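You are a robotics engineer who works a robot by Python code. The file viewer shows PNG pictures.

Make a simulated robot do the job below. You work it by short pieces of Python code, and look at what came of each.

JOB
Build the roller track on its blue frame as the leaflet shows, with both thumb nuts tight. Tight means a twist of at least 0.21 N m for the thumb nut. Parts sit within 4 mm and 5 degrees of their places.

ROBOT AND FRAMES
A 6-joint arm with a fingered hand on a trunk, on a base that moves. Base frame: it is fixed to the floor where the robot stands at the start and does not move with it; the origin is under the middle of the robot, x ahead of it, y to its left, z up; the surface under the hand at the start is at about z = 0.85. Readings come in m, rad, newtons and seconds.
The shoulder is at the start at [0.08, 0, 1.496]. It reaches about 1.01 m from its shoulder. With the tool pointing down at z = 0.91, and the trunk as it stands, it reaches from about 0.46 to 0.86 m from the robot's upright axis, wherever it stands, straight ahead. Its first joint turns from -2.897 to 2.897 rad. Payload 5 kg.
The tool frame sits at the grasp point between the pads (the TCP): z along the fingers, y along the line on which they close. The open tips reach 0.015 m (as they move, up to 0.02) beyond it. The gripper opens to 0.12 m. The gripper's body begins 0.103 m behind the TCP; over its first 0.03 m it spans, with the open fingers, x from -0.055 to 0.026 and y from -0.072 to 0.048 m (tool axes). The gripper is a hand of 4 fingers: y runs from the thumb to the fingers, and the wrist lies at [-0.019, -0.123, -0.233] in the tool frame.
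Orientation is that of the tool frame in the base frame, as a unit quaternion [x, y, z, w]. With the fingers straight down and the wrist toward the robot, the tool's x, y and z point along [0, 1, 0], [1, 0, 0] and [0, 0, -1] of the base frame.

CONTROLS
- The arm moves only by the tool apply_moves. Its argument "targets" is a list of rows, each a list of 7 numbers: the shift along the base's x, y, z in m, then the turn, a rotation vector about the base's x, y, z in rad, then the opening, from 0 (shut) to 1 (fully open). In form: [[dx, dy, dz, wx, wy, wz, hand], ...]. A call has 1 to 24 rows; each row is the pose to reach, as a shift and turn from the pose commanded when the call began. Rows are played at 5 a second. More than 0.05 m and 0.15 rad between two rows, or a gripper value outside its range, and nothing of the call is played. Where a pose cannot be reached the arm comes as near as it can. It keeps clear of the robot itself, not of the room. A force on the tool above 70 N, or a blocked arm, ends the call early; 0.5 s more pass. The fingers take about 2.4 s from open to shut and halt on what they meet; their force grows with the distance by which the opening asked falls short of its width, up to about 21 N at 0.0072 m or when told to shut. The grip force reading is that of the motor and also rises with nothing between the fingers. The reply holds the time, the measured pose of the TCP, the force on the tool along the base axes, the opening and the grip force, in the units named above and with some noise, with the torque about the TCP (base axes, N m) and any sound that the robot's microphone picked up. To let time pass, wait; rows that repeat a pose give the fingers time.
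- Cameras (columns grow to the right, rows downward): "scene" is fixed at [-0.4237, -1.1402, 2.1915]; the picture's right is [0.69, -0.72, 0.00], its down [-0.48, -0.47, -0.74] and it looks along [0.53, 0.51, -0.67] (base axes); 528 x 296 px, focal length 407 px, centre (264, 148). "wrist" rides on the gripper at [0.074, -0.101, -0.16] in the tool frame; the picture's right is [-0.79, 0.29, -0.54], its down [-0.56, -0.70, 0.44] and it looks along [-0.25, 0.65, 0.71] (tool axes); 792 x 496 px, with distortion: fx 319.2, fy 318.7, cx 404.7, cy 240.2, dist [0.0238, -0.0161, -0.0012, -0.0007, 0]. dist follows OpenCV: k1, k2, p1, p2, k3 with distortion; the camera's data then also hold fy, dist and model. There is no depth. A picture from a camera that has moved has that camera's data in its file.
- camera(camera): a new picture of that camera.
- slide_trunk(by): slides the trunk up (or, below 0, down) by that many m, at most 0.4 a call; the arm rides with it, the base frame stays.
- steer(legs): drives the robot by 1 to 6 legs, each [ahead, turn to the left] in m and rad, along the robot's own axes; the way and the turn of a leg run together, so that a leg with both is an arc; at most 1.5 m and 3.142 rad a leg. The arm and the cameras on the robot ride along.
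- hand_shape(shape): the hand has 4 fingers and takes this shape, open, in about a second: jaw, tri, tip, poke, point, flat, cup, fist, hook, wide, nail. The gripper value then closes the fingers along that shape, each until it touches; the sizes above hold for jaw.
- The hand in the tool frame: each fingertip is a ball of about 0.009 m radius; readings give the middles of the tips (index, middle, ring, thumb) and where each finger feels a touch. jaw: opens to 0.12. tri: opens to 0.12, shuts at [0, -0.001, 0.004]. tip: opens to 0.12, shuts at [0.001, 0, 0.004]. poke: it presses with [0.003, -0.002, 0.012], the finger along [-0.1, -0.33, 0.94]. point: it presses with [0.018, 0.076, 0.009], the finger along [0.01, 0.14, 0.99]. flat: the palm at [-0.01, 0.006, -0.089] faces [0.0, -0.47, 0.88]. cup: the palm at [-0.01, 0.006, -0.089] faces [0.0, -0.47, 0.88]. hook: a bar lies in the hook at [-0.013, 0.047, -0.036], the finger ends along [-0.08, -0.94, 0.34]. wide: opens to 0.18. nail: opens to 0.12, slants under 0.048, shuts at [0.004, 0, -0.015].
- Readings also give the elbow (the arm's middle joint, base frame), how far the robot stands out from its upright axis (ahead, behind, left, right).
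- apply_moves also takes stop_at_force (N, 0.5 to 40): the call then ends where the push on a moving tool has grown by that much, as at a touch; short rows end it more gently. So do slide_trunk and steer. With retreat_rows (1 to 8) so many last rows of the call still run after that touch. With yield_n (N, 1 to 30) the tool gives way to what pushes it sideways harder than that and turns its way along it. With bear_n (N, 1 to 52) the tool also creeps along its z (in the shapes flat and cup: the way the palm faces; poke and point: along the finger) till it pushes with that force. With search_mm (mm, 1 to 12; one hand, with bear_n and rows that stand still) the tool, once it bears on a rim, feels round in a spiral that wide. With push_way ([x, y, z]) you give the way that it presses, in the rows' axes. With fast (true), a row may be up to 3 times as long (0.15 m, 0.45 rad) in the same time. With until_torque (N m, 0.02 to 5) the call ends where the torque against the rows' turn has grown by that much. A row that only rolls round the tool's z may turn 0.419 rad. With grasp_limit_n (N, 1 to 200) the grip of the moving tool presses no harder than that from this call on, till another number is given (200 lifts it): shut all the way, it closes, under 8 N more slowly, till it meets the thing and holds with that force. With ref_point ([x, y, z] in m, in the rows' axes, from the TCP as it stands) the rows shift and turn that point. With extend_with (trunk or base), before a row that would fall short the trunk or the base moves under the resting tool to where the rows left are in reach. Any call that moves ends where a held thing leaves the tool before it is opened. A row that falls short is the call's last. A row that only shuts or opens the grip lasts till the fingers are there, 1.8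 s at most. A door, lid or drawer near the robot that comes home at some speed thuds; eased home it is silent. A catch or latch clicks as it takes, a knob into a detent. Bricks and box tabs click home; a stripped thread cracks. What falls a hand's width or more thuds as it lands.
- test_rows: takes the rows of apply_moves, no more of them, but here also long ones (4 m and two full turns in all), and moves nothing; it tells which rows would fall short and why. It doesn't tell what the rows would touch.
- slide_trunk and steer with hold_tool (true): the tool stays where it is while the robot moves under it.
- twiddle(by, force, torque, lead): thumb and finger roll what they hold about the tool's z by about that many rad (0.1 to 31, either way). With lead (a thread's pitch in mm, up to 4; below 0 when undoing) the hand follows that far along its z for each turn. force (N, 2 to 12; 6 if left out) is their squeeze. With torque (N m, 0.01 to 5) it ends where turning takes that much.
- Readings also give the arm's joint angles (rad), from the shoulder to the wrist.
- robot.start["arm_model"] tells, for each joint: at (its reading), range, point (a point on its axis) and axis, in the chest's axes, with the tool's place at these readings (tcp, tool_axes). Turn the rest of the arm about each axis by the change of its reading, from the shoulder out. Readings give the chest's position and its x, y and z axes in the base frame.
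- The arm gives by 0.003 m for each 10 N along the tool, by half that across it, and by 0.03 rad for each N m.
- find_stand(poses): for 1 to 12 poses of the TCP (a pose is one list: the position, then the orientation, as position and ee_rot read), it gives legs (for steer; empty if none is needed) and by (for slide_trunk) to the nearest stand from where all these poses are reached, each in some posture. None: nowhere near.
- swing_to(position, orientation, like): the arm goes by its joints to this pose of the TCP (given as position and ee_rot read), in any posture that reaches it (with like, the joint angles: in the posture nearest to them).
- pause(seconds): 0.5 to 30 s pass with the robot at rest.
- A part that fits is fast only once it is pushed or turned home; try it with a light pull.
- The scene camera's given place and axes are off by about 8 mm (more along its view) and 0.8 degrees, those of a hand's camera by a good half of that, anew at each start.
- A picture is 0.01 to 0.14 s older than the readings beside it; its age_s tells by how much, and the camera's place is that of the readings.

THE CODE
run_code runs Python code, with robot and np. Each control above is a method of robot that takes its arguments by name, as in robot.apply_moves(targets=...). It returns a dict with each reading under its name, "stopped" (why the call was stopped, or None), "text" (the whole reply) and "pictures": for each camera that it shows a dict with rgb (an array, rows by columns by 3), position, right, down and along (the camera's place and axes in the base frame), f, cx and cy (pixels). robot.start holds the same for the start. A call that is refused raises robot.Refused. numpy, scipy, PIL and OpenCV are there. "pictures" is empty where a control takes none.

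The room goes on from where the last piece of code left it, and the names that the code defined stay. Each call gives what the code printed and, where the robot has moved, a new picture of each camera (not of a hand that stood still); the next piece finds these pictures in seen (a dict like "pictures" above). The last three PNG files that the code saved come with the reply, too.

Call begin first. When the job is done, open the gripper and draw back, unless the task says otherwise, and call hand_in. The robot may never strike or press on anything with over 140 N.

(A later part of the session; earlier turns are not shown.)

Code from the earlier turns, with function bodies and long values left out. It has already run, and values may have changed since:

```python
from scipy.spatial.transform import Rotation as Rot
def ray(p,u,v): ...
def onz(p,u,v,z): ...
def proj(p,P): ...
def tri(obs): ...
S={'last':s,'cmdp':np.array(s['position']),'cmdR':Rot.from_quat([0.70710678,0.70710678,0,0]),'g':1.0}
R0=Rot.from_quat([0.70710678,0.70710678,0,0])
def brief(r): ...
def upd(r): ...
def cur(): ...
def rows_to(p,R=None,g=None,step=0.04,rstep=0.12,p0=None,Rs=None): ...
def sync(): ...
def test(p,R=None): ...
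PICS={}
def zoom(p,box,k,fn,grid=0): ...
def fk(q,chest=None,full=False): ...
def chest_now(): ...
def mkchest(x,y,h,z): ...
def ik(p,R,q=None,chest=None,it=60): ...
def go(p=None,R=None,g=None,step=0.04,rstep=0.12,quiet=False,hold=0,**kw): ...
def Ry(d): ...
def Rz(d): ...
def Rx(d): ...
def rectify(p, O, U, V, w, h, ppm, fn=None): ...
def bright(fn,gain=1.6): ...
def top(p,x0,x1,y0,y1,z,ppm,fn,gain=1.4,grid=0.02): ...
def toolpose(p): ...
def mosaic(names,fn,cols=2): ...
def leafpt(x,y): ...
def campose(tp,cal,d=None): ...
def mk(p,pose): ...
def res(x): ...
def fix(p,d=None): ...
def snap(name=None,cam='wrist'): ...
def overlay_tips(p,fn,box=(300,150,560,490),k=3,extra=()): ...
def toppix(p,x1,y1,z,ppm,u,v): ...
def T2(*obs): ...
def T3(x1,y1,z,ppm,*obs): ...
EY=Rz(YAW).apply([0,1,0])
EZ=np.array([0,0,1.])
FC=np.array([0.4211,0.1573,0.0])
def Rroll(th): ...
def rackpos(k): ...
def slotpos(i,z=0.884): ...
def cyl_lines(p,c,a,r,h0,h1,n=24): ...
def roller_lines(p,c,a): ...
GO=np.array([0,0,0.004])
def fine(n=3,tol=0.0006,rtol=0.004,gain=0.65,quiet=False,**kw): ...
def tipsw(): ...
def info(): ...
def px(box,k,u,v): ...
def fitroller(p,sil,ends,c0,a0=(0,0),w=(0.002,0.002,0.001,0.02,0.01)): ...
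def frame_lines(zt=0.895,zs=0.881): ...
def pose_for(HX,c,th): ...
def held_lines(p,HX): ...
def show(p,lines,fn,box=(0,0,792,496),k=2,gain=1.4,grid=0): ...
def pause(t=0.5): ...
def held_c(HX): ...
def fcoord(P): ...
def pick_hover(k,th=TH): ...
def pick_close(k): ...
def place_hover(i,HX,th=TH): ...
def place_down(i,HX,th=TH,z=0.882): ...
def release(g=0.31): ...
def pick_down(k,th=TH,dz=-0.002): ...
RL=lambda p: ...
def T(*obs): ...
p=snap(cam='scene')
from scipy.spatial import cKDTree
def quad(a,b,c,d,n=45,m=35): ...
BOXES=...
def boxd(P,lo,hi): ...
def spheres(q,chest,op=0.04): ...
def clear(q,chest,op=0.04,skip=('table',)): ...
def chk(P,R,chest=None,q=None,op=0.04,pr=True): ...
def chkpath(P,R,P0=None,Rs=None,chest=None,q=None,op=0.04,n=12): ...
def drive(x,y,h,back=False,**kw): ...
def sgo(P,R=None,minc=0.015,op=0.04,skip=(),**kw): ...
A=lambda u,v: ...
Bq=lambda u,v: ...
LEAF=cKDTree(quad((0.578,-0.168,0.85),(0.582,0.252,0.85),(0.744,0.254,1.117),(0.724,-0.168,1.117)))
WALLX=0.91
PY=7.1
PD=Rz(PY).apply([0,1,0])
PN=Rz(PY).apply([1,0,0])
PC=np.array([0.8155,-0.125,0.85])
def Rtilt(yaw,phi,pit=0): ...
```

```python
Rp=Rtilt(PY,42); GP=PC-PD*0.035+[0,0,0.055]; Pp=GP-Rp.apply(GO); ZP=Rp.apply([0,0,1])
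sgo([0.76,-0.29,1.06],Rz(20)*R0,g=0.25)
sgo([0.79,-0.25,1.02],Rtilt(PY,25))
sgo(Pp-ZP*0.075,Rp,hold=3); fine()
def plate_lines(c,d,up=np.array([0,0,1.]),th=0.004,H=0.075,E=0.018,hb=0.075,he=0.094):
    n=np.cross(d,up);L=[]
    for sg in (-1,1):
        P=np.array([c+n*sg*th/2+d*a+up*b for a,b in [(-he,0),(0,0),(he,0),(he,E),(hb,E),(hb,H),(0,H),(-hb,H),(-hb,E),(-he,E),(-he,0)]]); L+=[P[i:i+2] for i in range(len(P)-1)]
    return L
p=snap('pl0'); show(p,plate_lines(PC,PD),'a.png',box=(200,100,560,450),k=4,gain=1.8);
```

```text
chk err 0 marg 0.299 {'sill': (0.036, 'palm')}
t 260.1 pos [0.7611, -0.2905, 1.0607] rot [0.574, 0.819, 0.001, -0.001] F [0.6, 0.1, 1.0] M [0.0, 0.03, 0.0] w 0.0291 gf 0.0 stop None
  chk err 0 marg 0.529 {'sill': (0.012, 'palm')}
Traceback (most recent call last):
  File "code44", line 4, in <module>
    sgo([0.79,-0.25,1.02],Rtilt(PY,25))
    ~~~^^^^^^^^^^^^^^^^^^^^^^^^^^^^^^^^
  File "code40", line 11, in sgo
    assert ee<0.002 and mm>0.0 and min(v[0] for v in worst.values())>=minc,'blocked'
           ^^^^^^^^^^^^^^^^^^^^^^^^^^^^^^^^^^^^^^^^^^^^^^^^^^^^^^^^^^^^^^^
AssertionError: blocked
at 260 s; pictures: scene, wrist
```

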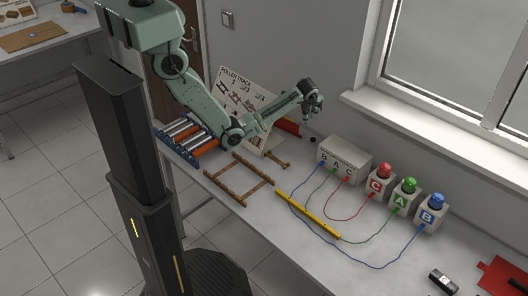

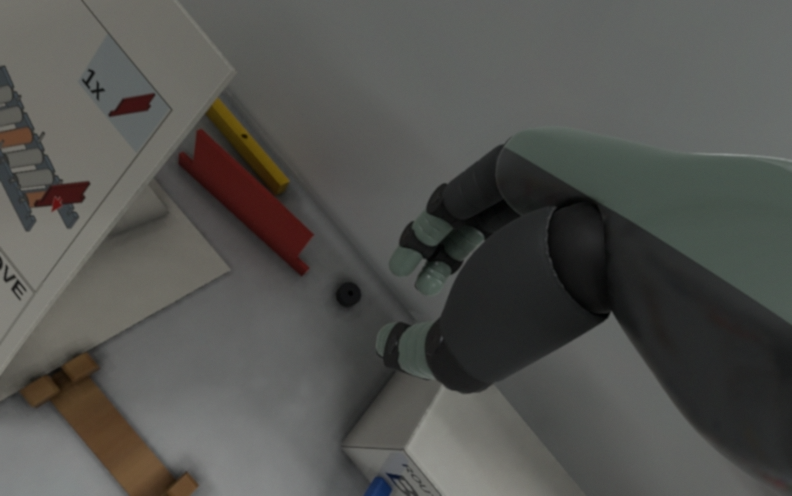

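```python
snap('v3')
sgo([0.77,-0.24,1.0],Rtilt(PY,12))
sgo([0.79,-0.235,0.975],Rtilt(PY,35))
sgo(Pp-ZP*0.075,Rp,hold=3); fine()
def plate_lines(c,d,up=np.array([0,0,1.]),th=0.004,H=0.075,E=0.018,hb=0.075,he=0.094):
    n=np.cross(d,up);L=[]
    for sg in (-1,1):
        P=np.array([c+n*sg*th/2+d*a+up*b for a,b in [(-he,0),(0,0),(he,0),(he,E),(hb,E),(hb,H),(0,H),(-hb,H),(-hb,E),(-he,E),(-he,0)]]); L+=[P[i:i+2] for i in range(len(P)-1)]
    return L
p=snap('pl0'); show(p,plate_lines(PC,PD),'a.png',box=(200,100,560,450),k=4,gain=1.8);
```

```text
chk err 0.0001 marg 0.536 {'sill': (0.037, 'palm')}
t 261.3 pos [0.772, -0.2384, 0.9997] rot [0.66, 0.744, 0.069, -0.078] F [-0.2, -0.8, 0.3] M [0.03, -0.03, 0.01] w 0.0296 gf 0.1 stop None
  chk err 0 marg 0.715 {'sill': (0.04, 'palm')}
t 262.6 pos [0.7915, -0.2352, 0.9742] rot [0.631, 0.715, 0.198, -0.228] F [-0.5, 0.1, 0.4] M [-0.01, -0.02, -0.03] w 0.0296 gf 0.1 stop None
  chk err 0.0001 marg 0.588 {'wall': (0.015, 'fing'), 'sill': (0.035, 'palm0'), 'box': (0.049, 'palm')}
t 264.2 pos [0.8261, -0.2118, 0.9609] rot [0.617, 0.701, 0.238, -0.267] F [0.8, 0.5, 1.1] M [-0.03, 0.0, 0.0] w 0.0296 gf 0.0 stop None
fine [ 0.8263 -0.2125  0.9629] err [-0.0001 -0.0003 -0.0008] [-0.0035  0.0063  0.0013]
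at 267 s; pictures: scene, wrist, a.png
```

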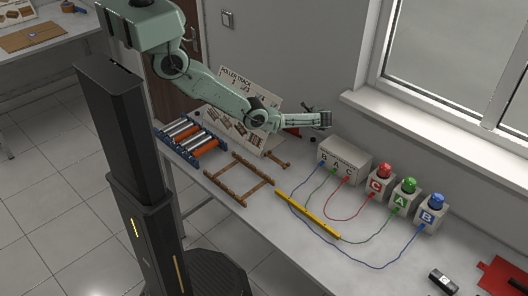

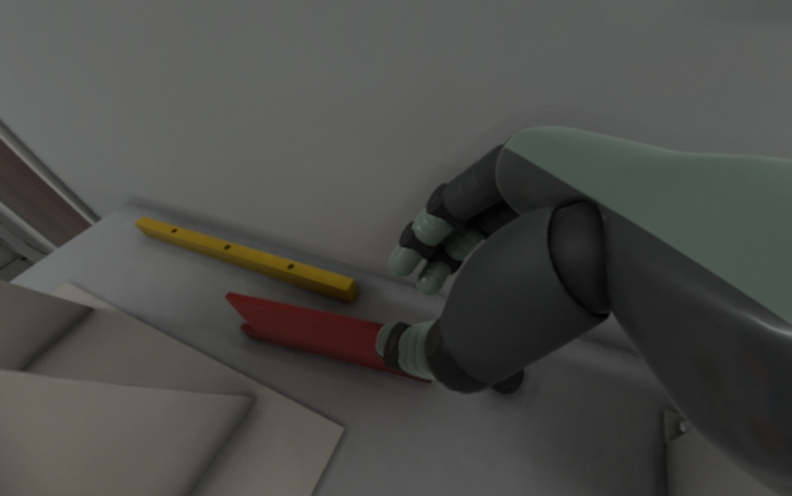

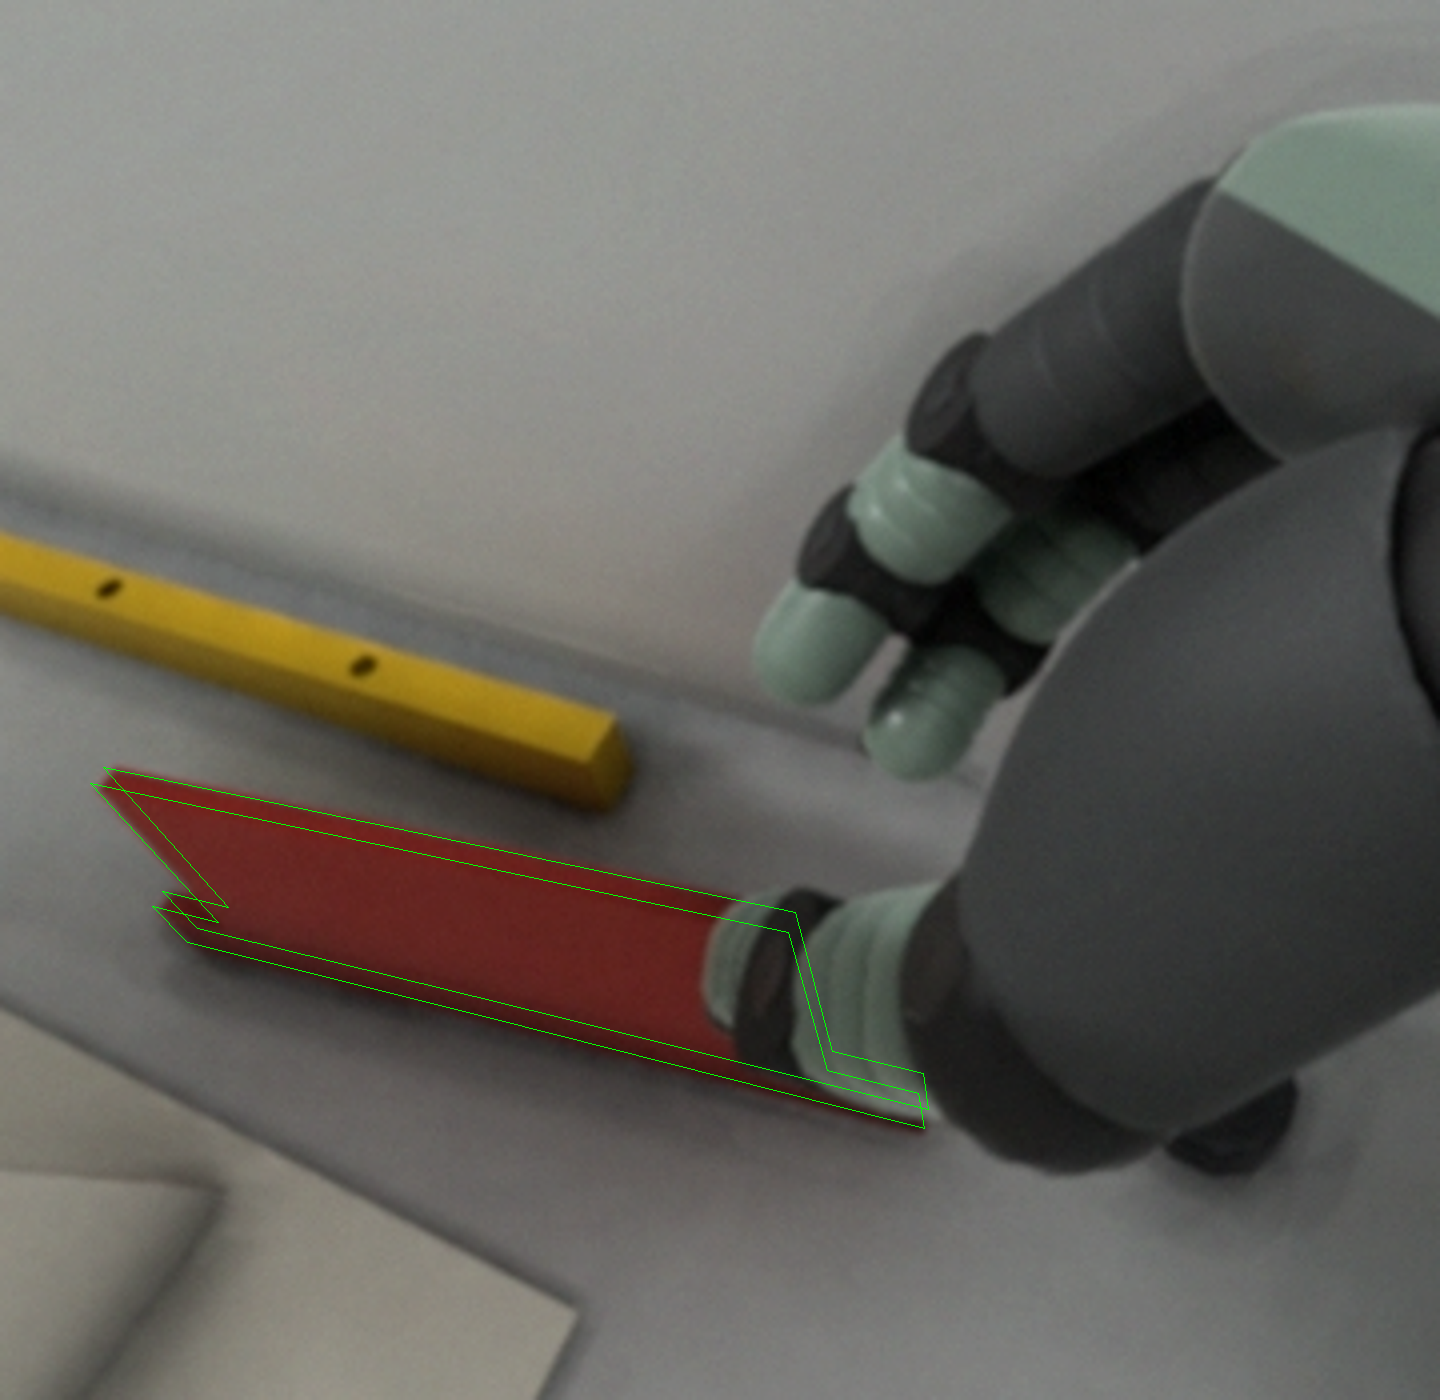

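```python
sgo(Pp-ZP*0.03,Rp,step=0.01,hold=2,minc=0.01); fine(2)
p=snap('pl1'); show(p,plate_lines(PC,PD),'a.png',box=(200,100,560,450),k=3,gain=1.8)
sgo(Pp,Rp,step=0.005,hold=2,minc=0.01,stop_at_force=3); fine(2)
d=tipsw()-PC; print(np.stack([d@PN,d@PD,d[:,2]],1))
p=snap('pl2'); show(p,plate_lines(PC,PD),'b.png',box=(200,100,560,450),k=3,gain=1.8);
```

```text
chk err 0.0001 marg 0.461 {'wall': (0.015, 'fing'), 'sill': (0.038, 'palm0'), 'box': (0.047, 'wrist2')}
t 268.3 pos [0.8212, -0.1846, 0.931] rot [0.618, 0.7, 0.235, -0.269] F [0.0, 0.0, 0.2] M [0.04, -0.03, 0.0] w 0.0296 gf 0.0 stop None
fine [ 0.8232 -0.1815  0.9301] err [ 0.0006  0.0008 -0.0002] [ 0.0035 -0.0039 -0.0027]
  chk err 0.0001 marg 0.332 {'leaf': (0.032, 'cam'), 'wall': (0.019, 'fing'), 'box': (0.04, 'wrist')}
t 271.5 pos [0.8223, -0.1602, 0.9077] rot [0.618, 0.699, 0.24, -0.268] F [-0.5, 0.4, 0.3] M [0.03, 0.01, 0.01] w 0.0296 gf 0.1 stop None
 DEV [ 0.0021  0.0022 -0.0003] [ 0.0035 -0.0039 -0.0027]
fine [ 0.8202 -0.162   0.9079] err [ 0.      0.0004 -0.0001] [ 0.0021 -0.0037  0.0005]
[[ 0.0243 -0.025   0.0622]
 [ 0.024  -0.0425  0.0471]
 [-0.0076 -0.1053  0.0835]
 [-0.025  -0.0356  0.0553]]
at 273 s; pictures: scene, wrist, a.png, b.png
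```

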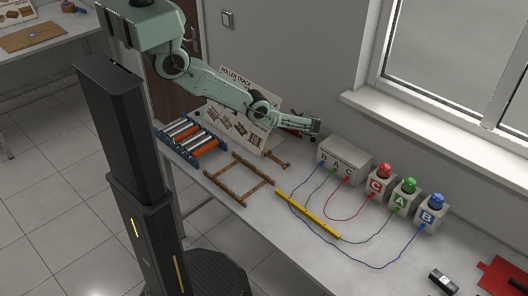

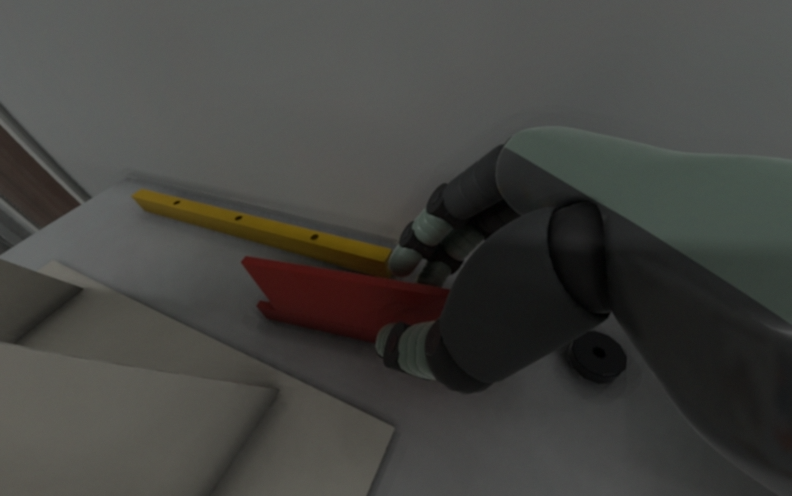

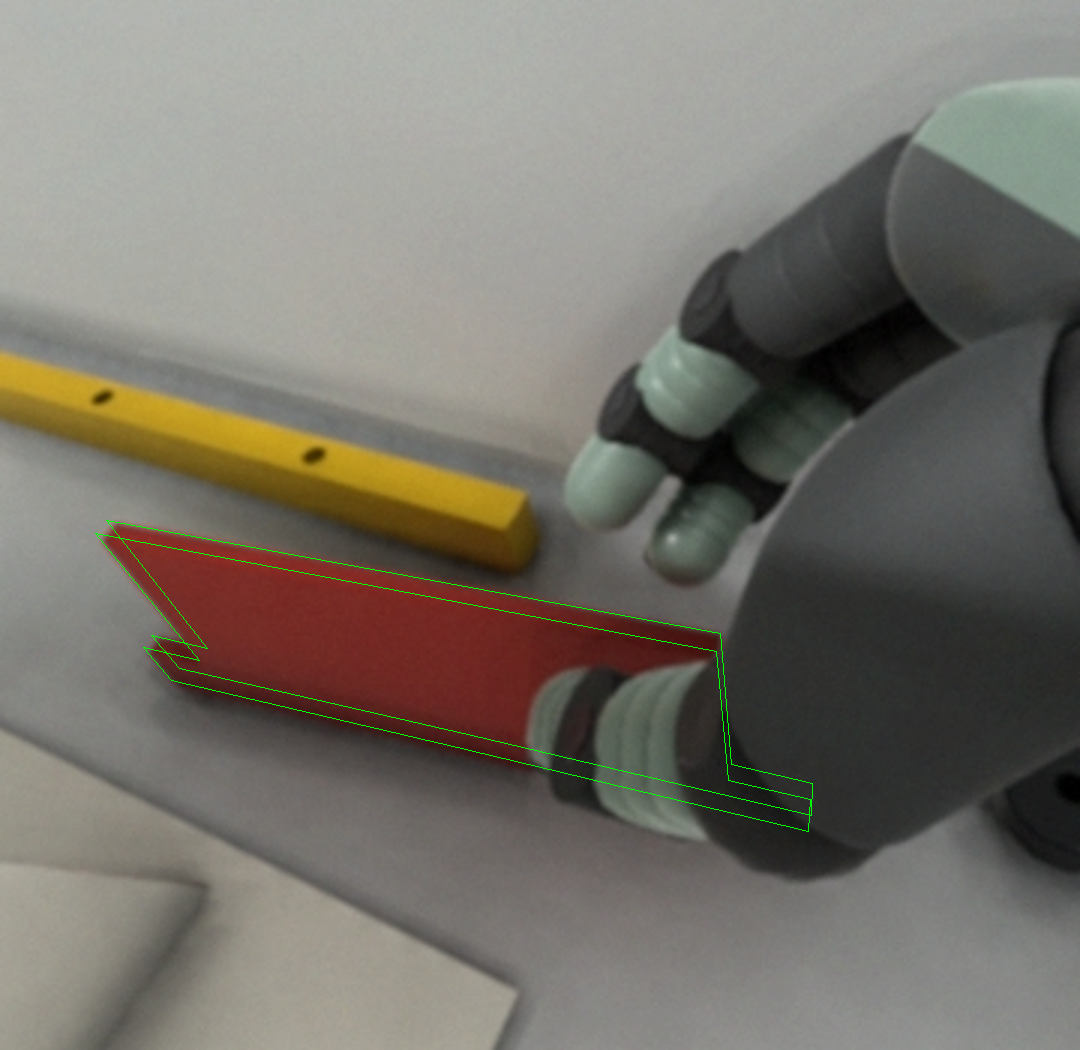

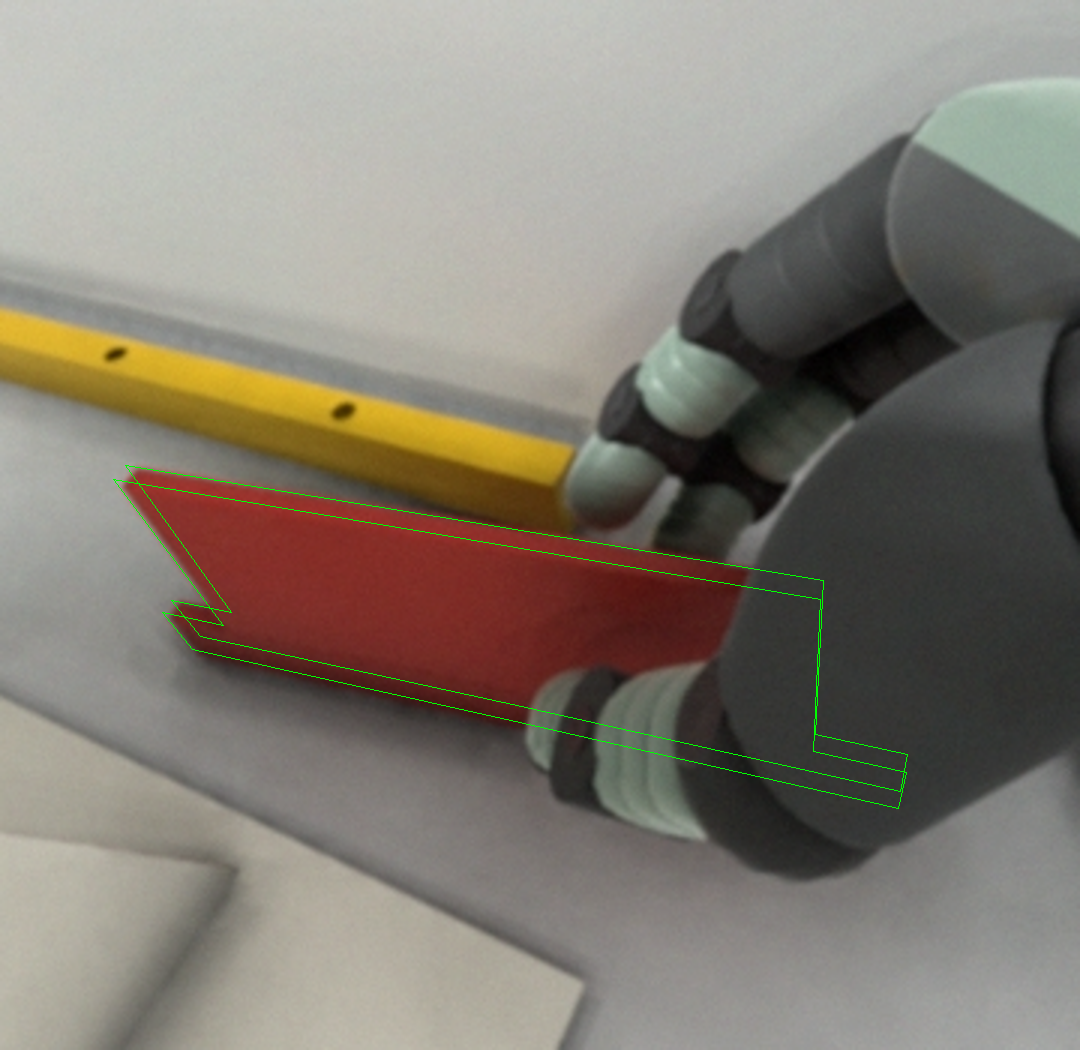

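```python
sgo(Pp+PD*0.008-EZ*0.003-PN*0.0003,Rp,step=0.004,hold=2,minc=0.01,stop_at_force=3); fine(1)
go(g=0.12,hold=2,quiet=True)
go(g=0.0,hold=3,grasp_limit_n=18); info()
tg,Rg=cur()
p=snap('pl3'); show(p,plate_lines(PC,PD),'a.png',box=(200,100,560,450),k=3,gain=1.8)
PH=dict(c=Rg.inv().apply(PC-tg),d=Rg.inv().apply(PD),u=Rg.inv().apply(EZ)); print(PH)
go(S['cmdp']+[0,0,0.015],step=0.003,hold=4); print(S['last']['mean force'],S['last']['moment'])
def held_plate(p):
    t,Rt=p['tp']; return plate_lines(t+Rt.apply(PH['c']),Rt.apply(PH['d']),Rt.apply(PH['u']))
p=snap('pl4'); show(p,held_plate(p),'b.png',box=(200,100,560,450),k=3,gain=1.8);
```

```text
chk err 0 marg 0.337 {'leaf': (0.025, 'cam'), 'wall': (0.021, 'fing'), 'box': (0.04, 'wrist')}
t 274.1 pos [0.8195, -0.154, 0.9058] rot [0.617, 0.7, 0.239, -0.268] F [-1.0, -0.5, 0.3] M [0.0, -0.02, 0.01] w 0.0296 gf 0.0 stop None
fine [ 0.8194 -0.1542  0.9058] err [0.0005 0.0003 0.0008] [ 0.0021 -0.0037  0.0005]
t 277.9 pos [0.8194, -0.1533, 0.9051] rot [0.618, 0.7, 0.236, -0.269] F [-0.4, -0.5, -0.1] M [-0.02, 0.0, -0.01] w 0.0013 gf 18.0 stop None
  > touch: [[0.0112, 0.0008, 0.0045], [-0.0121, 0.0017, 0.005], -, [-0.0006, -0.0034, 0.0031]]
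clock: 277.9
position: [0.8194, -0.1533, 0.9051]
ee_rot: [0.618, 0.7, 0.236, -0.269]
contact_force: [-0.4, -0.5, -0.1]
mean force: [0.03, 0.3, 0.39]
moment: [-0.02, 0.0, -0.01]
width: 0.0013
grip_force: 18.0
shape: tri
fingertips: [[0.0114, 0.0084, 0.0055], [-0.0103, 0.0091, 0.0042], [-0.0333, -0.0072, -0.0744], [-0.0001, -0.0116, 0.003]]
touch: [[0.0112, 0.0008, 0.0045], [-0.0121, 0.0017, 0.005], -, [-0.0006, -0.0034, 0.0031]]
joints allow a turn about the tool's z of: [1.571, 0.0]
{'c': array([-0.0156, -0.0002,  0.0601]), 'd': array([0.7439, 0.0012, 0.6683]), 'u': array([ 0.6683, -0.0021, -0.7439])}
t 280.1 pos [0.8187, -0.1551, 0.9182] rot [0.619, 0.7, 0.235, -0.268] F [0.0, -0.3, -1.2] M [-0.08, 0.03, -0.02] w 0.0013 gf 18.0 stop None
  > touch: [[0.0119, 0.0023, 0.0049], [-0.0114, 0.0021, 0.0047], -, [0.0004, -0.0035, 0.0024]]
[-0.21, -0.16, -1.67] [-0.08, 0.03, -0.02]
at 280 s; pictures: scene, wrist, a.png, b.png
```

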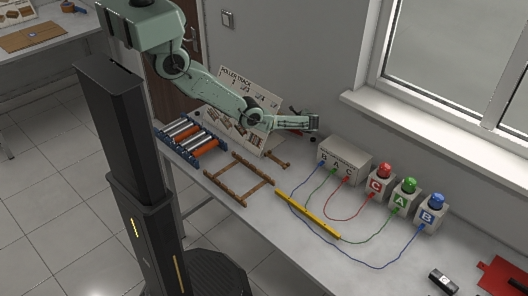

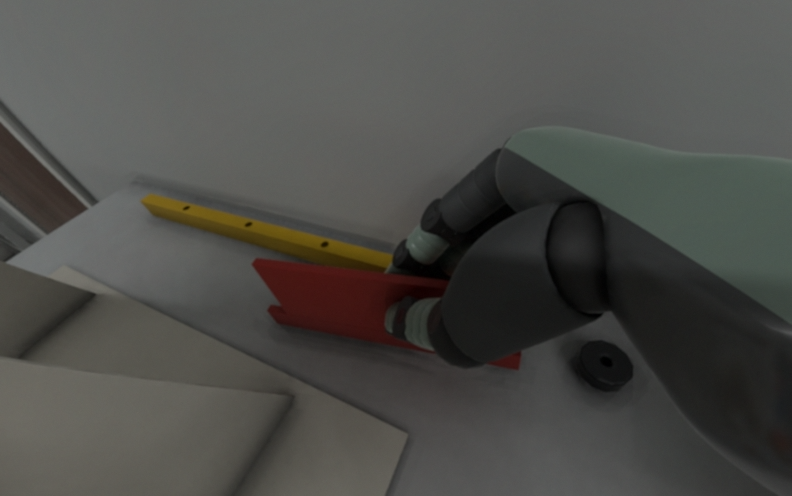

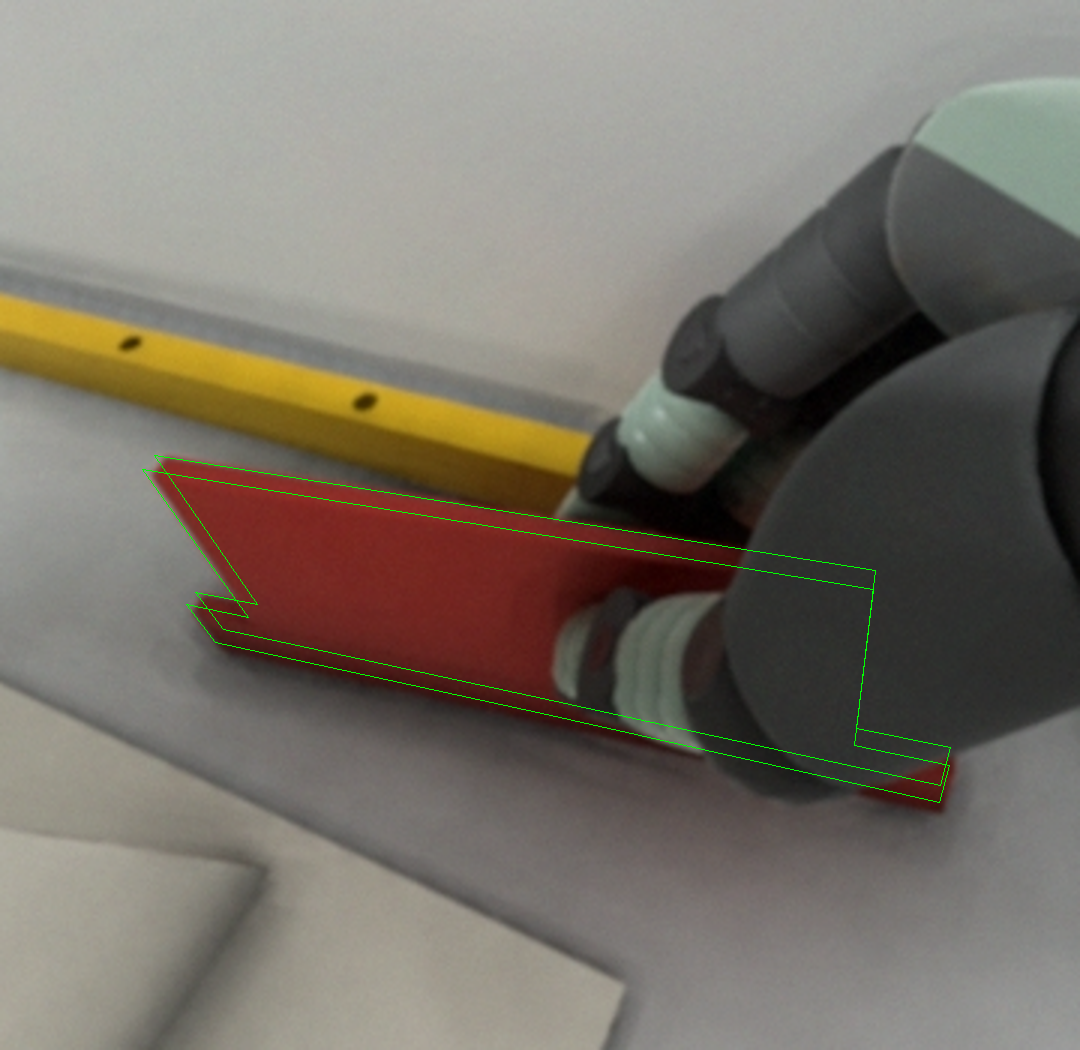

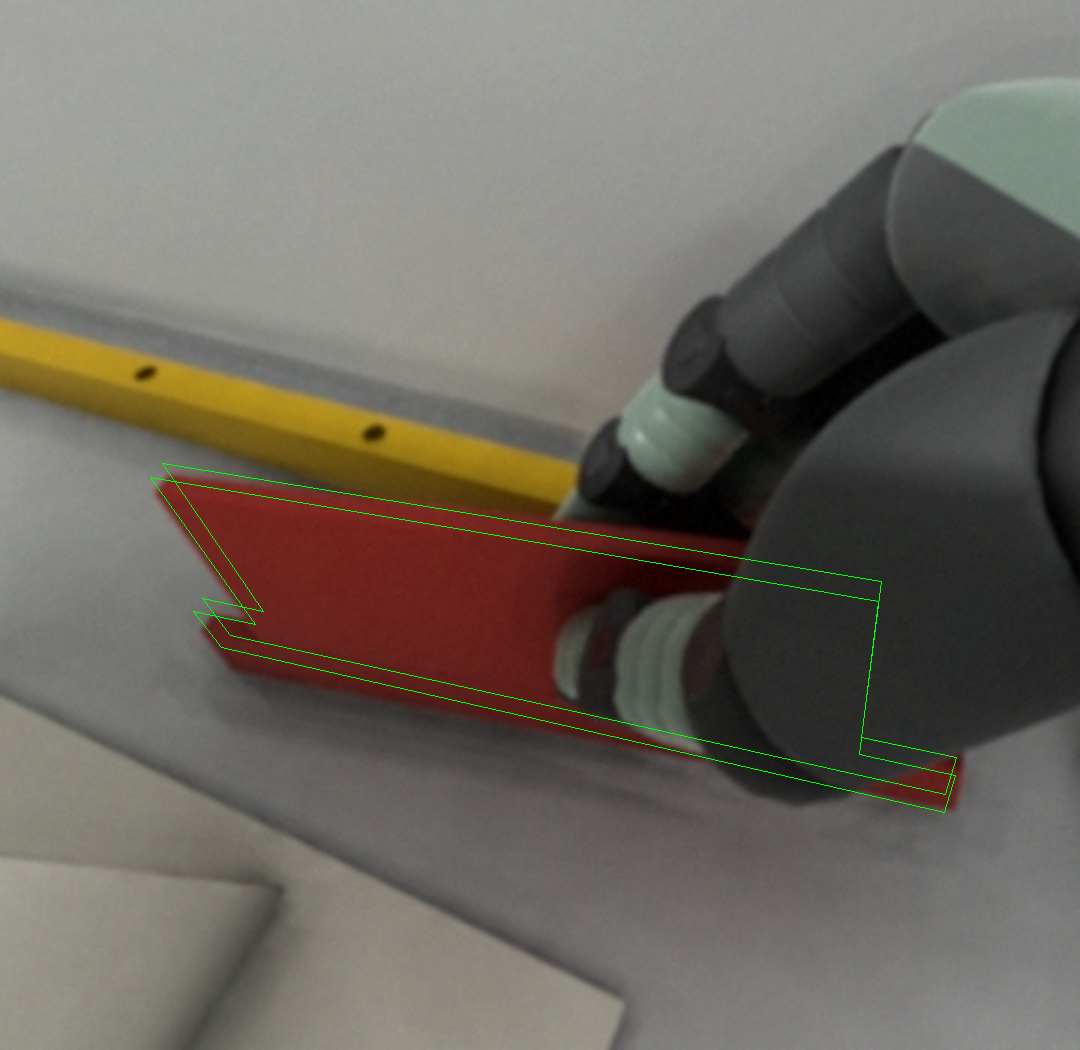

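```python
def redmask(p):
    a=p['rgb'].astype(float); return (a[...,0]>1.9*a[...,1])&(a[...,0]>1.9*a[...,2])&(a[...,0]>30)
def leftstat(p):
    m=redmask(p)[240:340,240:330]; ys,xs=np.nonzero(m); return len(xs),xs.mean()+240,ys.mean()+240
print(leftstat(PICS['pl3']),leftstat(PICS['pl4']))
go(g=0.0,grasp_limit_n=200,hold=2)
print(leftstat(snap())); pause(2); print(leftstat(snap('pl5')))
def plate_pts(P,R):
    c=P+R.apply(PH['c']);d=R.apply(PH['d']);u=R.apply(PH['u'])
    return np.array([c+d*a+u*b for a in np.linspace(-0.094,0.094,9) for b in (0,0.04,0.075)])
def objclear(Q):
    o={'leaf':LEAF.query(Q)[0].min(),'wall':(WALLX-Q[:,0]).min()}
    for k,(lo,hi) in BOXES.items(): o[k]=boxd(Q,lo,hi).min()
    return {k:round(float(v),3) for k,v in o.items() if v<0.05}
def chkseq(seq,objf=None,chest=None,op=0.01):
    P0=S['cmdp'];Rs=S['cmdR'];q=None
    for P,R in seq:
        P=np.array(P);q=chkpath(P,R,P0,Rs,chest,q,op)
        if objf:
            w=(R*Rs.inv()).as_rotvec(); print('   obj',objclear(np.vstack([objf(P0*(1-t)+P*t,Rot.from_rotvec(w*t)*Rs) for t in np.linspace(0.1,1,10)])))
        P0,Rs=P,R
seq=[([0.815,-0.20,0.95],Rtilt(0,42)),([0.79,-0.27,0.975],Rtilt(-15,42)),([0.72,-0.32,0.99],Rtilt(-30,42)),([0.62,-0.34,0.99],Rtilt(-40,42)),([0.52,-0.34,1.0],Rtilt(-45,42))]
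chkseq(seq,plate_pts)
```

```text
(3982, np.float64(297.1295831240583), np.float64(288.0457056755399)) (3992, np.float64(298.26452905811624), np.float64(292.64904809619236))
t 280.8 pos [0.8187, -0.1551, 0.9182] rot [0.619, 0.7, 0.235, -0.268] F [-0.2, -0.8, -0.8] M [-0.07, 0.01, -0.03] w 0.0011 gf 21.1 stop None
  > touch: [[0.0103, 0.0016, 0.0053], [-0.0123, 0.0013, 0.0037], -, [-0.0009, -0.0043, 0.0034]]
(3997, np.float64(298.45258944208155), np.float64(294.6132099074306))
(4007, np.float64(298.42051410032445), np.float64(294.67781382580483))
path to [ 0.815 -0.2    0.95 ] q [ 0.38  0.49  0.    0.89  0.95 -1.08 -0.46] err 0 marg 0.548 {'leaf': (0.023, 'cam'), 'wall': (0.027, 'palm'), 'sill': (0.068, 'palm0'), 'box': (0.053, 'palm'), 'table': (0.065, 'fing'), 'brace': (0.063, 'ttip')}
   obj {'table': 0.018, 'brace': 0.04}
path to [ 0.79  -0.27   0.975] q [ 0.49  0.33  0.    1.22  0.84 -1.07 -0.2 ] err 0.0001 marg 0.854 {'leaf': (0.055, 'cam'), 'wall': (0.043, 'fing'), 'sill': (0.045, 'palm'), 'box': (0.021, 'palm')}
   obj {'box': 0.047, 'table': 0.047}
path to [ 0.72 -0.32  0.99] q [ 0.6   0.11  0.    1.57  0.73 -1.05  0.02] err 0.0001 marg 0.938 {'wall': (0.075, 'fing'), 'sill': (0.045, 'palm'), 'box': (0.002, 'fing')}
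   obj {'box': 0.022}
path to [ 0.62 -0.34  0.99] q [ 0.76 -0.13  0.    1.83  0.71 -1.06  0.05] err 0.0001 marg 0.733 {'box': (0.006, 'fing')}
   obj {'box': 0.047}
path to [ 0.52 -0.34  1.  ] q [ 1.   -0.33  0.    2.03  0.78 -1.16 -0.07] err 0 marg 0.537 {}
   obj {}
at 283 s; pictures: scene, wrist
```

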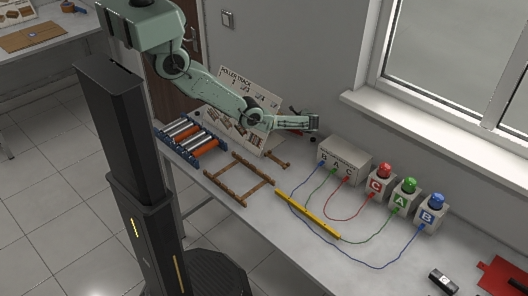

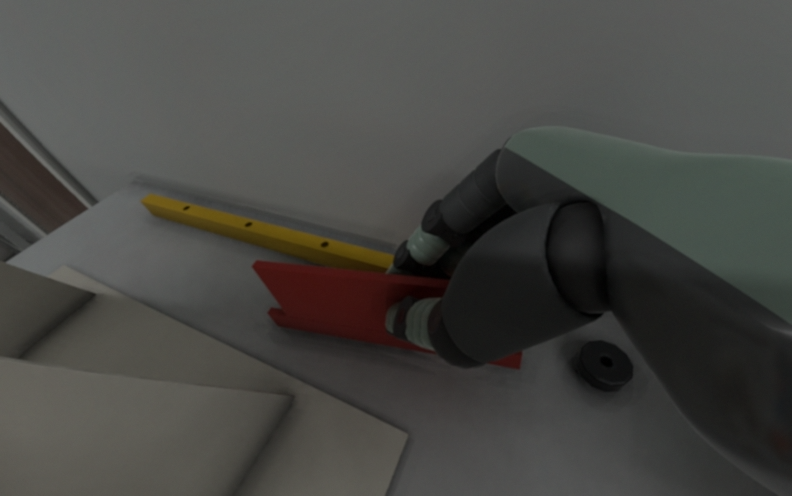

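```python
seq=[([0.815,-0.20,0.96],Rtilt(0,42)),([0.79,-0.245,1.0],Rtilt(-18,42)),([0.72,-0.285,1.02],Rtilt(-35,42)),([0.62,-0.32,1.02],Rtilt(-45,42)),([0.50,-0.32,1.0],Rtilt(-50,42))]
chkseq(seq,plate_pts)
sgo(*seq[0],step=0.012,rstep=0.04,op=0.01,hold=2); print(leftstat(snap()),S['last']['mean force'])
```

```text
path to [ 0.815 -0.2    0.96 ] q [ 0.38  0.48  0.    0.94  0.93 -1.1  -0.43] err 0.0001 marg 0.548 {'leaf': (0.023, 'cam'), 'wall': (0.027, 'palm'), 'sill': (0.063, 'palm0'), 'box': (0.054, 'wrist'), 'table': (0.065, 'fing'), 'brace': (0.063, 'ttip')}
   obj {'table': 0.019, 'brace': 0.04}
path to [ 0.79  -0.245  1.   ] q [ 0.43  0.27  0.    1.39  0.76 -1.06 -0.03] err 0 marg 0.902 {'leaf': (0.055, 'cam'), 'wall': (0.043, 'fing'), 'sill': (0.044, 'palm'), 'box': (0.051, 'palm')}
   obj {}
path to [ 0.72  -0.285  1.02 ] q [ 0.5   0.03  0.    1.75  0.57 -1.02  0.26] err 0 marg 0.814 {'wall': (0.076, 'fing'), 'sill': (0.044, 'palm'), 'box': (0.042, 'fing')}
   obj {}
path to [ 0.62 -0.32  1.02] q [ 0.67 -0.19  0.    1.98  0.57 -1.03  0.27] err 0 marg 0.587 {'box': (0.043, 'fing')}
   obj {}
path to [ 0.5  -0.32  1.  ] q [ 0.98 -0.44  0.    2.1   0.75 -1.06 -0.02] err 0 marg 0.463 {}
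   obj {}
  chk err 0.0001 marg 0.591 {'leaf': (0.025, 'cam'), 'wall': (0.029, 'palm')}
t 284.6 pos [0.8156, -0.1987, 0.9582] rot [0.659, 0.66, 0.254, -0.255] F [0.3, 0.1, -1.5] M [-0.06, 0.02, -0.05] w 0.0011 gf 21.4 stop None
  > touch: [[0.0099, 0.0019, 0.0049], [-0.0121, 0.0023, 0.0039], -, [-0.001, -0.0041, 0.0036]]
(3979, np.float64(298.17793415431015), np.float64(294.80422216637345)) [-0.21, 0.12, -1.69]
at 285 s; pictures: scene, wrist
```

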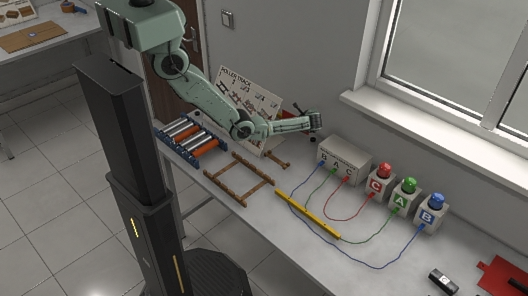

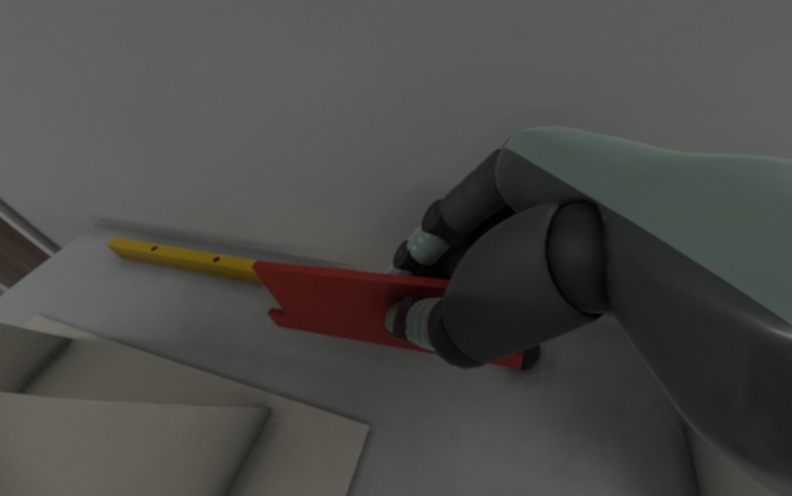

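```python
for P,R in seq[1:]: sgo(P,R,step=0.02,rstep=0.06,op=0.01,quiet=True)
pause(); p=snap('pl6'); print(leftstat(p)); show(p,held_plate(p),'a.png',box=(220,200,560,400),k=4,gain=1.6)
Rpl=Rtilt(-91,42); SLOT=FC-EY*0.157+EZ*0.877
Ppl=SLOT-Rpl.apply(PH['c']); print(Ppl)
for bx,by in ((-0.1,-0.17),(-0.2,-0.17),(-0.3,-0.17)):
    for cz in (1.45,1.55):
        print(bx,by,cz); ch=mkchest(bx,by,0,cz); q=ik(S['cmdp']+[bx-0.1,0,0],S['cmdR'],None,ch)[0]
        chkpath(Ppl+[0,0,0.08],Rpl,S['cmdp']+[bx-0.1,0,0],S['cmdR'],ch,q); 
```

```text
chk err 0 marg 0.904 {'wall': (0.045, 'fing'), 'sill': (0.044, 'palm')}
  > touch: [[0.0099, 0.0014, 0.0055], [-0.0116, 0.0019, 0.0037], -, [-0.0012, -0.0044, 0.0028]]
  chk err 0 marg 0.816 {'sill': (0.048, 'palm'), 'box': (0.042, 'fing')}
  > touch: [[0.0112, 0.0031, 0.0043], [-0.0116, 0.0031, 0.0039], -, [-0.0007, -0.0042, 0.0027]]
  chk err 0 marg 0.587 {'box': (0.044, 'fing')}
  > touch: [[0.0112, 0.0022, 0.0033], [-0.0126, 0.0031, 0.0044], -, [-0.0006, -0.0041, 0.0029]]
  chk err 0 marg 0.463 {}
STOP None ["out of reach, approached as far as the arm can: row 5 (row 5: the arm would meet the robot's body; short by 0.012 m and 0.0 rad)"]
  > touch: [[0.0109, 0.0014, 0.004], [-0.0122, 0.0032, 0.0043], -, [-0.0006, -0.0039, 0.0031]]
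Traceback (most recent call last):
  File "code50", line 2, in <module>
    for P,R in seq[1:]: sgo(P,R,step=0.02,rstep=0.06,op=0.01,quiet=True)
                        ~~~^^^^^^^^^^^^^^^^^^^^^^^^^^^^^^^^^^^^^^^^^^^^^
  File "code40", line 12, in sgo
    r=go(P,R,**kw); assert S['ok'] or kw.get('stop_at_force'); return r
                           ^^^^^^^^^^^^^^^^^^^^^^^^^^^^^^^^^^
AssertionError
at 291 s; pictures: scene, wrist
```

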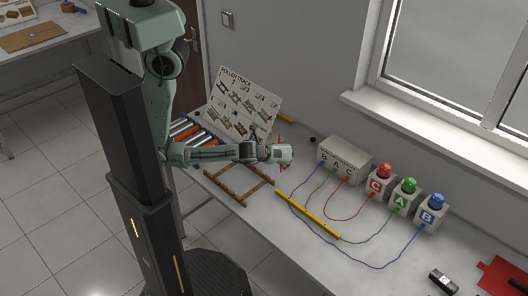

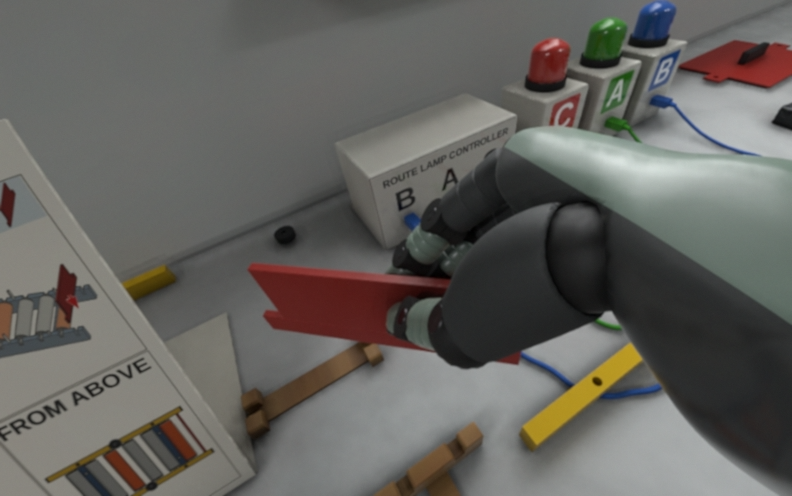

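```python
pause(); sync(); print(S['last']['joint angles'],S['cmdp']); p=snap('pl6'); print(leftstat(p)); show(p,held_plate(p),'a.png',box=(220,200,560,400),k=4,gain=1.6)
Rpl=Rtilt(-91,42); SLOT=FC-EY*0.157+EZ*0.877
Ppl=SLOT-Rpl.apply(PH['c']); print(Ppl)
for bx,by in ((-0.15,-0.17),(-0.25,-0.17),(-0.35,-0.17)):
    for cz in (1.45,1.55):
        print(bx,by,cz); ch=mkchest(bx,by,0,cz); q=ik(S['cmdp']+[bx-0.1,0,0],S['cmdR'],None,ch)[0]
        q=chkpath(Ppl+[0,0,0.08],Rpl,S['cmdp']+[bx-0.1,0,0],S['cmdR'],ch,q); chk(Ppl,Rpl,ch,q)
```

```text
[0.843, -0.351, 0.0, 2.063, 0.674, -1.033, 0.108] [ 0.546  -0.3214  1.0074]
(4220, np.float64(296.0642180094787), np.float64(296.95568720379146))
[0.3897 0.0006 0.9321]
-0.15 -0.17 1.45
path to [0.39  0.001 1.012] q [-0.79  0.14  0.    1.9  -1.01 -1.91  2.21] err 0.0001 marg 0.1 {'frame': (0.061, 'ftip')}
[0.39  0.001 0.932] q [-0.79  0.09  0.    1.72 -0.96 -1.78  2.4 ] err 0.0 marg 0.226 {'frame': (-0.012, 'ttip'), 'table': (0.077, 'fing')}
-0.15 -0.17 1.55
path to [0.39  0.001 1.012] q [-0.79  0.09  0.    1.67 -0.95 -1.75  2.45] err 0.0001 marg 0.26 {'frame': (0.061, 'ftip')}
[0.39  0.001 0.932] q [-0.79  0.1   0.    1.42 -0.93 -1.61  2.64] err 0.0 marg 0.357 {'frame': (-0.012, 'ttip'), 'table': (0.077, 'fing')}
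-0.25 -0.17 1.45
path to [0.39  0.001 1.012] q [-0.65  0.32  0.    1.66 -0.96 -1.76  2.19] err 0.0001 marg 0.176 {'frame': (0.061, 'ftip')}
[0.39  0.001 0.932] q [-0.65  0.28  0.    1.47 -0.93 -1.63  2.37] err 0.0 marg 0.378 {'frame': (-0.012, 'ttip'), 'table': (0.077, 'fing')}
-0.25 -0.17 1.55
path to [0.39  0.001 1.012] q [-0.65  0.28  0.    1.42 -0.93 -1.59  2.42] err 0.0001 marg 0.413 {'frame': (0.061, 'ftip')}
[0.39  0.001 0.932] q [-0.65  0.3   0.    1.14 -0.94 -1.45  2.62] err 0.0 marg 0.384 {'frame': (-0.012, 'ttip'), 'table': (0.077, 'fing')}
-0.35 -0.17 1.45
path to [0.39  0.001 1.012] q [-0.54  0.52  0.    1.33 -0.92 -1.61  2.23] err 0.0001 marg 0.205 {'frame': (0.061, 'ftip')}
[0.39  0.001 0.932] q [-0.54  0.51  0.    1.11 -0.92 -1.47  2.41] err 0.0 marg 0.54 {'frame': (-0.012, 'ttip'), 'table': (0.077, 'fing')}
-0.35 -0.17 1.55
path to [0.39  0.001 1.012] q [-0.54  0.52  0.    1.04 -0.93 -1.43  2.46] err 0.0001 marg 0.469 {'frame': (0.061, 'ftip')}
[0.39  0.001 0.932] q [-0.54  0.61  0.    0.63 -0.99 -1.25  2.73] err 0.0001 marg 0.274 {'frame': (-0.012, 'ttip'), 'table': (0.077, 'fing')}
at 291 s; pictures: scene, wrist, a.png
```

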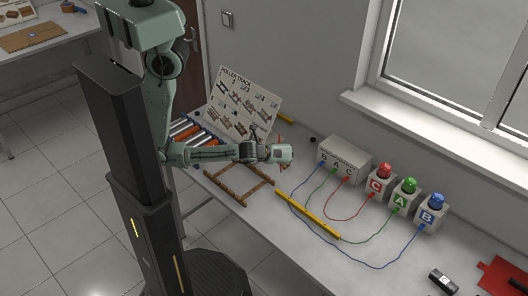

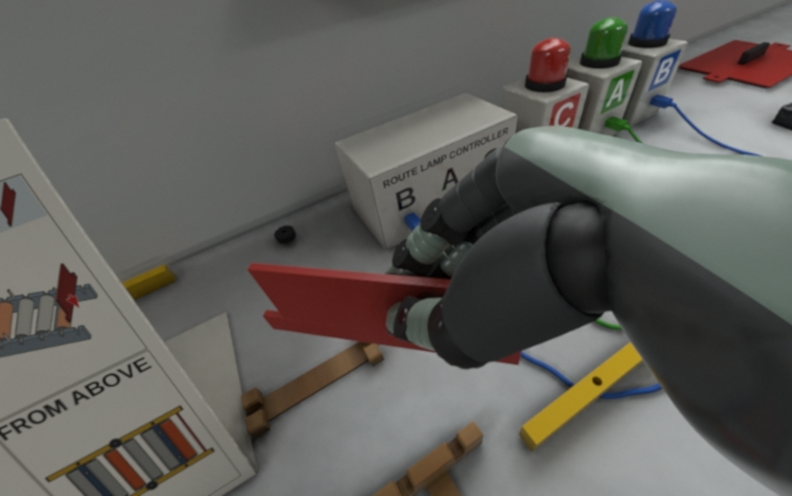

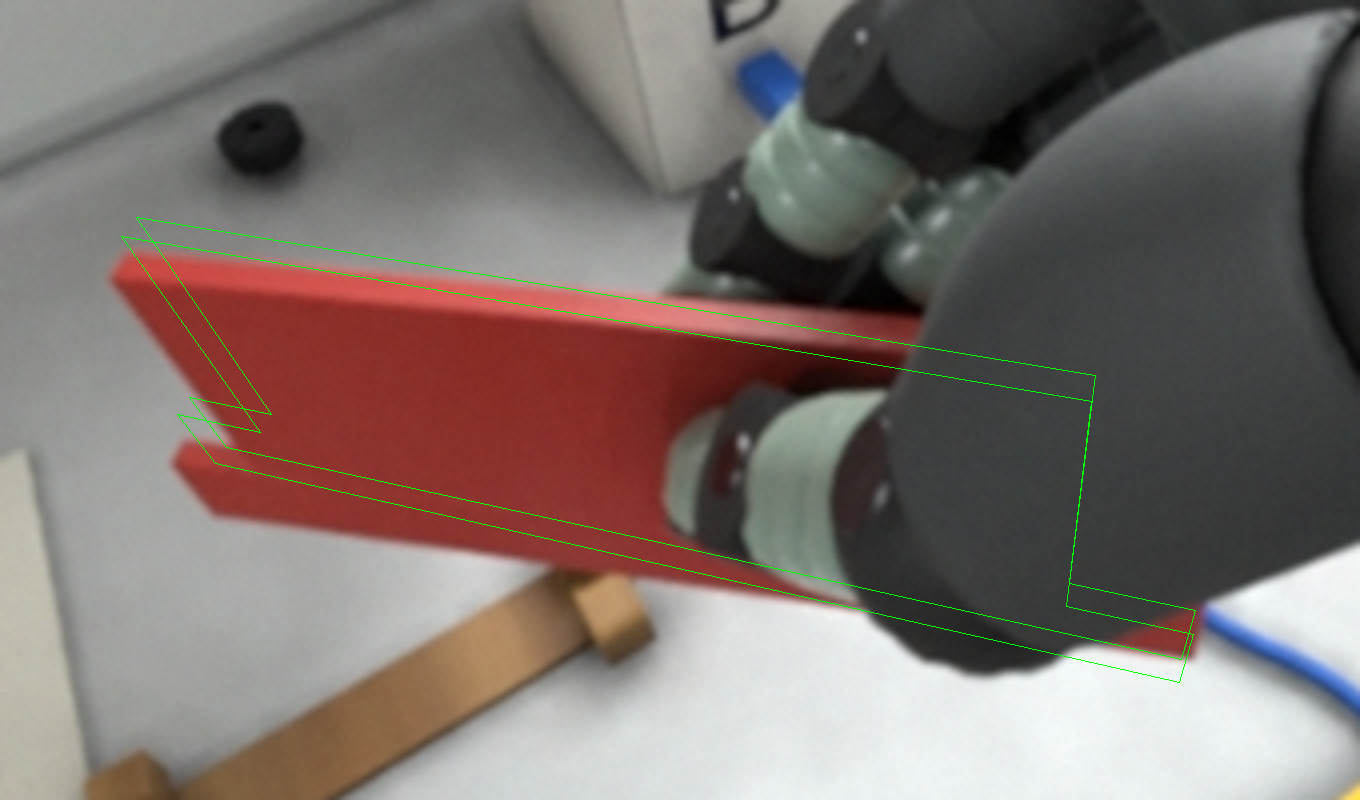

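```python
r=upd(robot.steer(legs=[[-0.33,0]])); pause(); sync(); print(r['stopped'],r['robot x, y, heading'],S['cmdp']); print(leftstat(snap()))
sgo([0.36,-0.12,1.02],Rtilt(-75,42),step=0.02,rstep=0.06,op=0.01,quiet=True)
sgo(Ppl+[0,-0.01,0.06],Rpl,step=0.015,rstep=0.05,op=0.01,hold=3); 
p=snap('pl7'); print(leftstat(p)); show(p,held_plate(p)+frame_lines(),'a.png',box=(220,200,560,400),k=4,gain=1.6,grid=10);
```

```text
None [-0.2326, -0.167, 0.004] [ 0.2148 -0.3219  1.0077]
(4337, np.float64(295.1863038967028), np.float64(296.0050726308508))
  chk err 0.0001 marg 0.459 {}
STOP None ["out of reach, approached as far as the arm can: row 1 (row 1: the arm would meet the robot's body; short by 0.02 m and 0.035 rad)"]
  > touch: [[0.0115, 0.002, 0.0045], [-0.01, 0.0014, 0.0045], -, [-0.0007, -0.0043, 0.0031]]
Traceback (most recent call last):
  File "code52", line 3, in <module>
    sgo([0.36,-0.12,1.02],Rtilt(-75,42),step=0.02,rstep=0.06,op=0.01,quiet=True)
    ~~~^^^^^^^^^^^^^^^^^^^^^^^^^^^^^^^^^^^^^^^^^^^^^^^^^^^^^^^^^^^^^^^^^^^^^^^^^
  File "code40", line 12, in sgo
    r=go(P,R,**kw); assert S['ok'] or kw.get('stop_at_force'); return r
                           ^^^^^^^^^^^^^^^^^^^^^^^^^^^^^^^^^^
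AssertionError
at 294 s; pictures: scene, wrist
```

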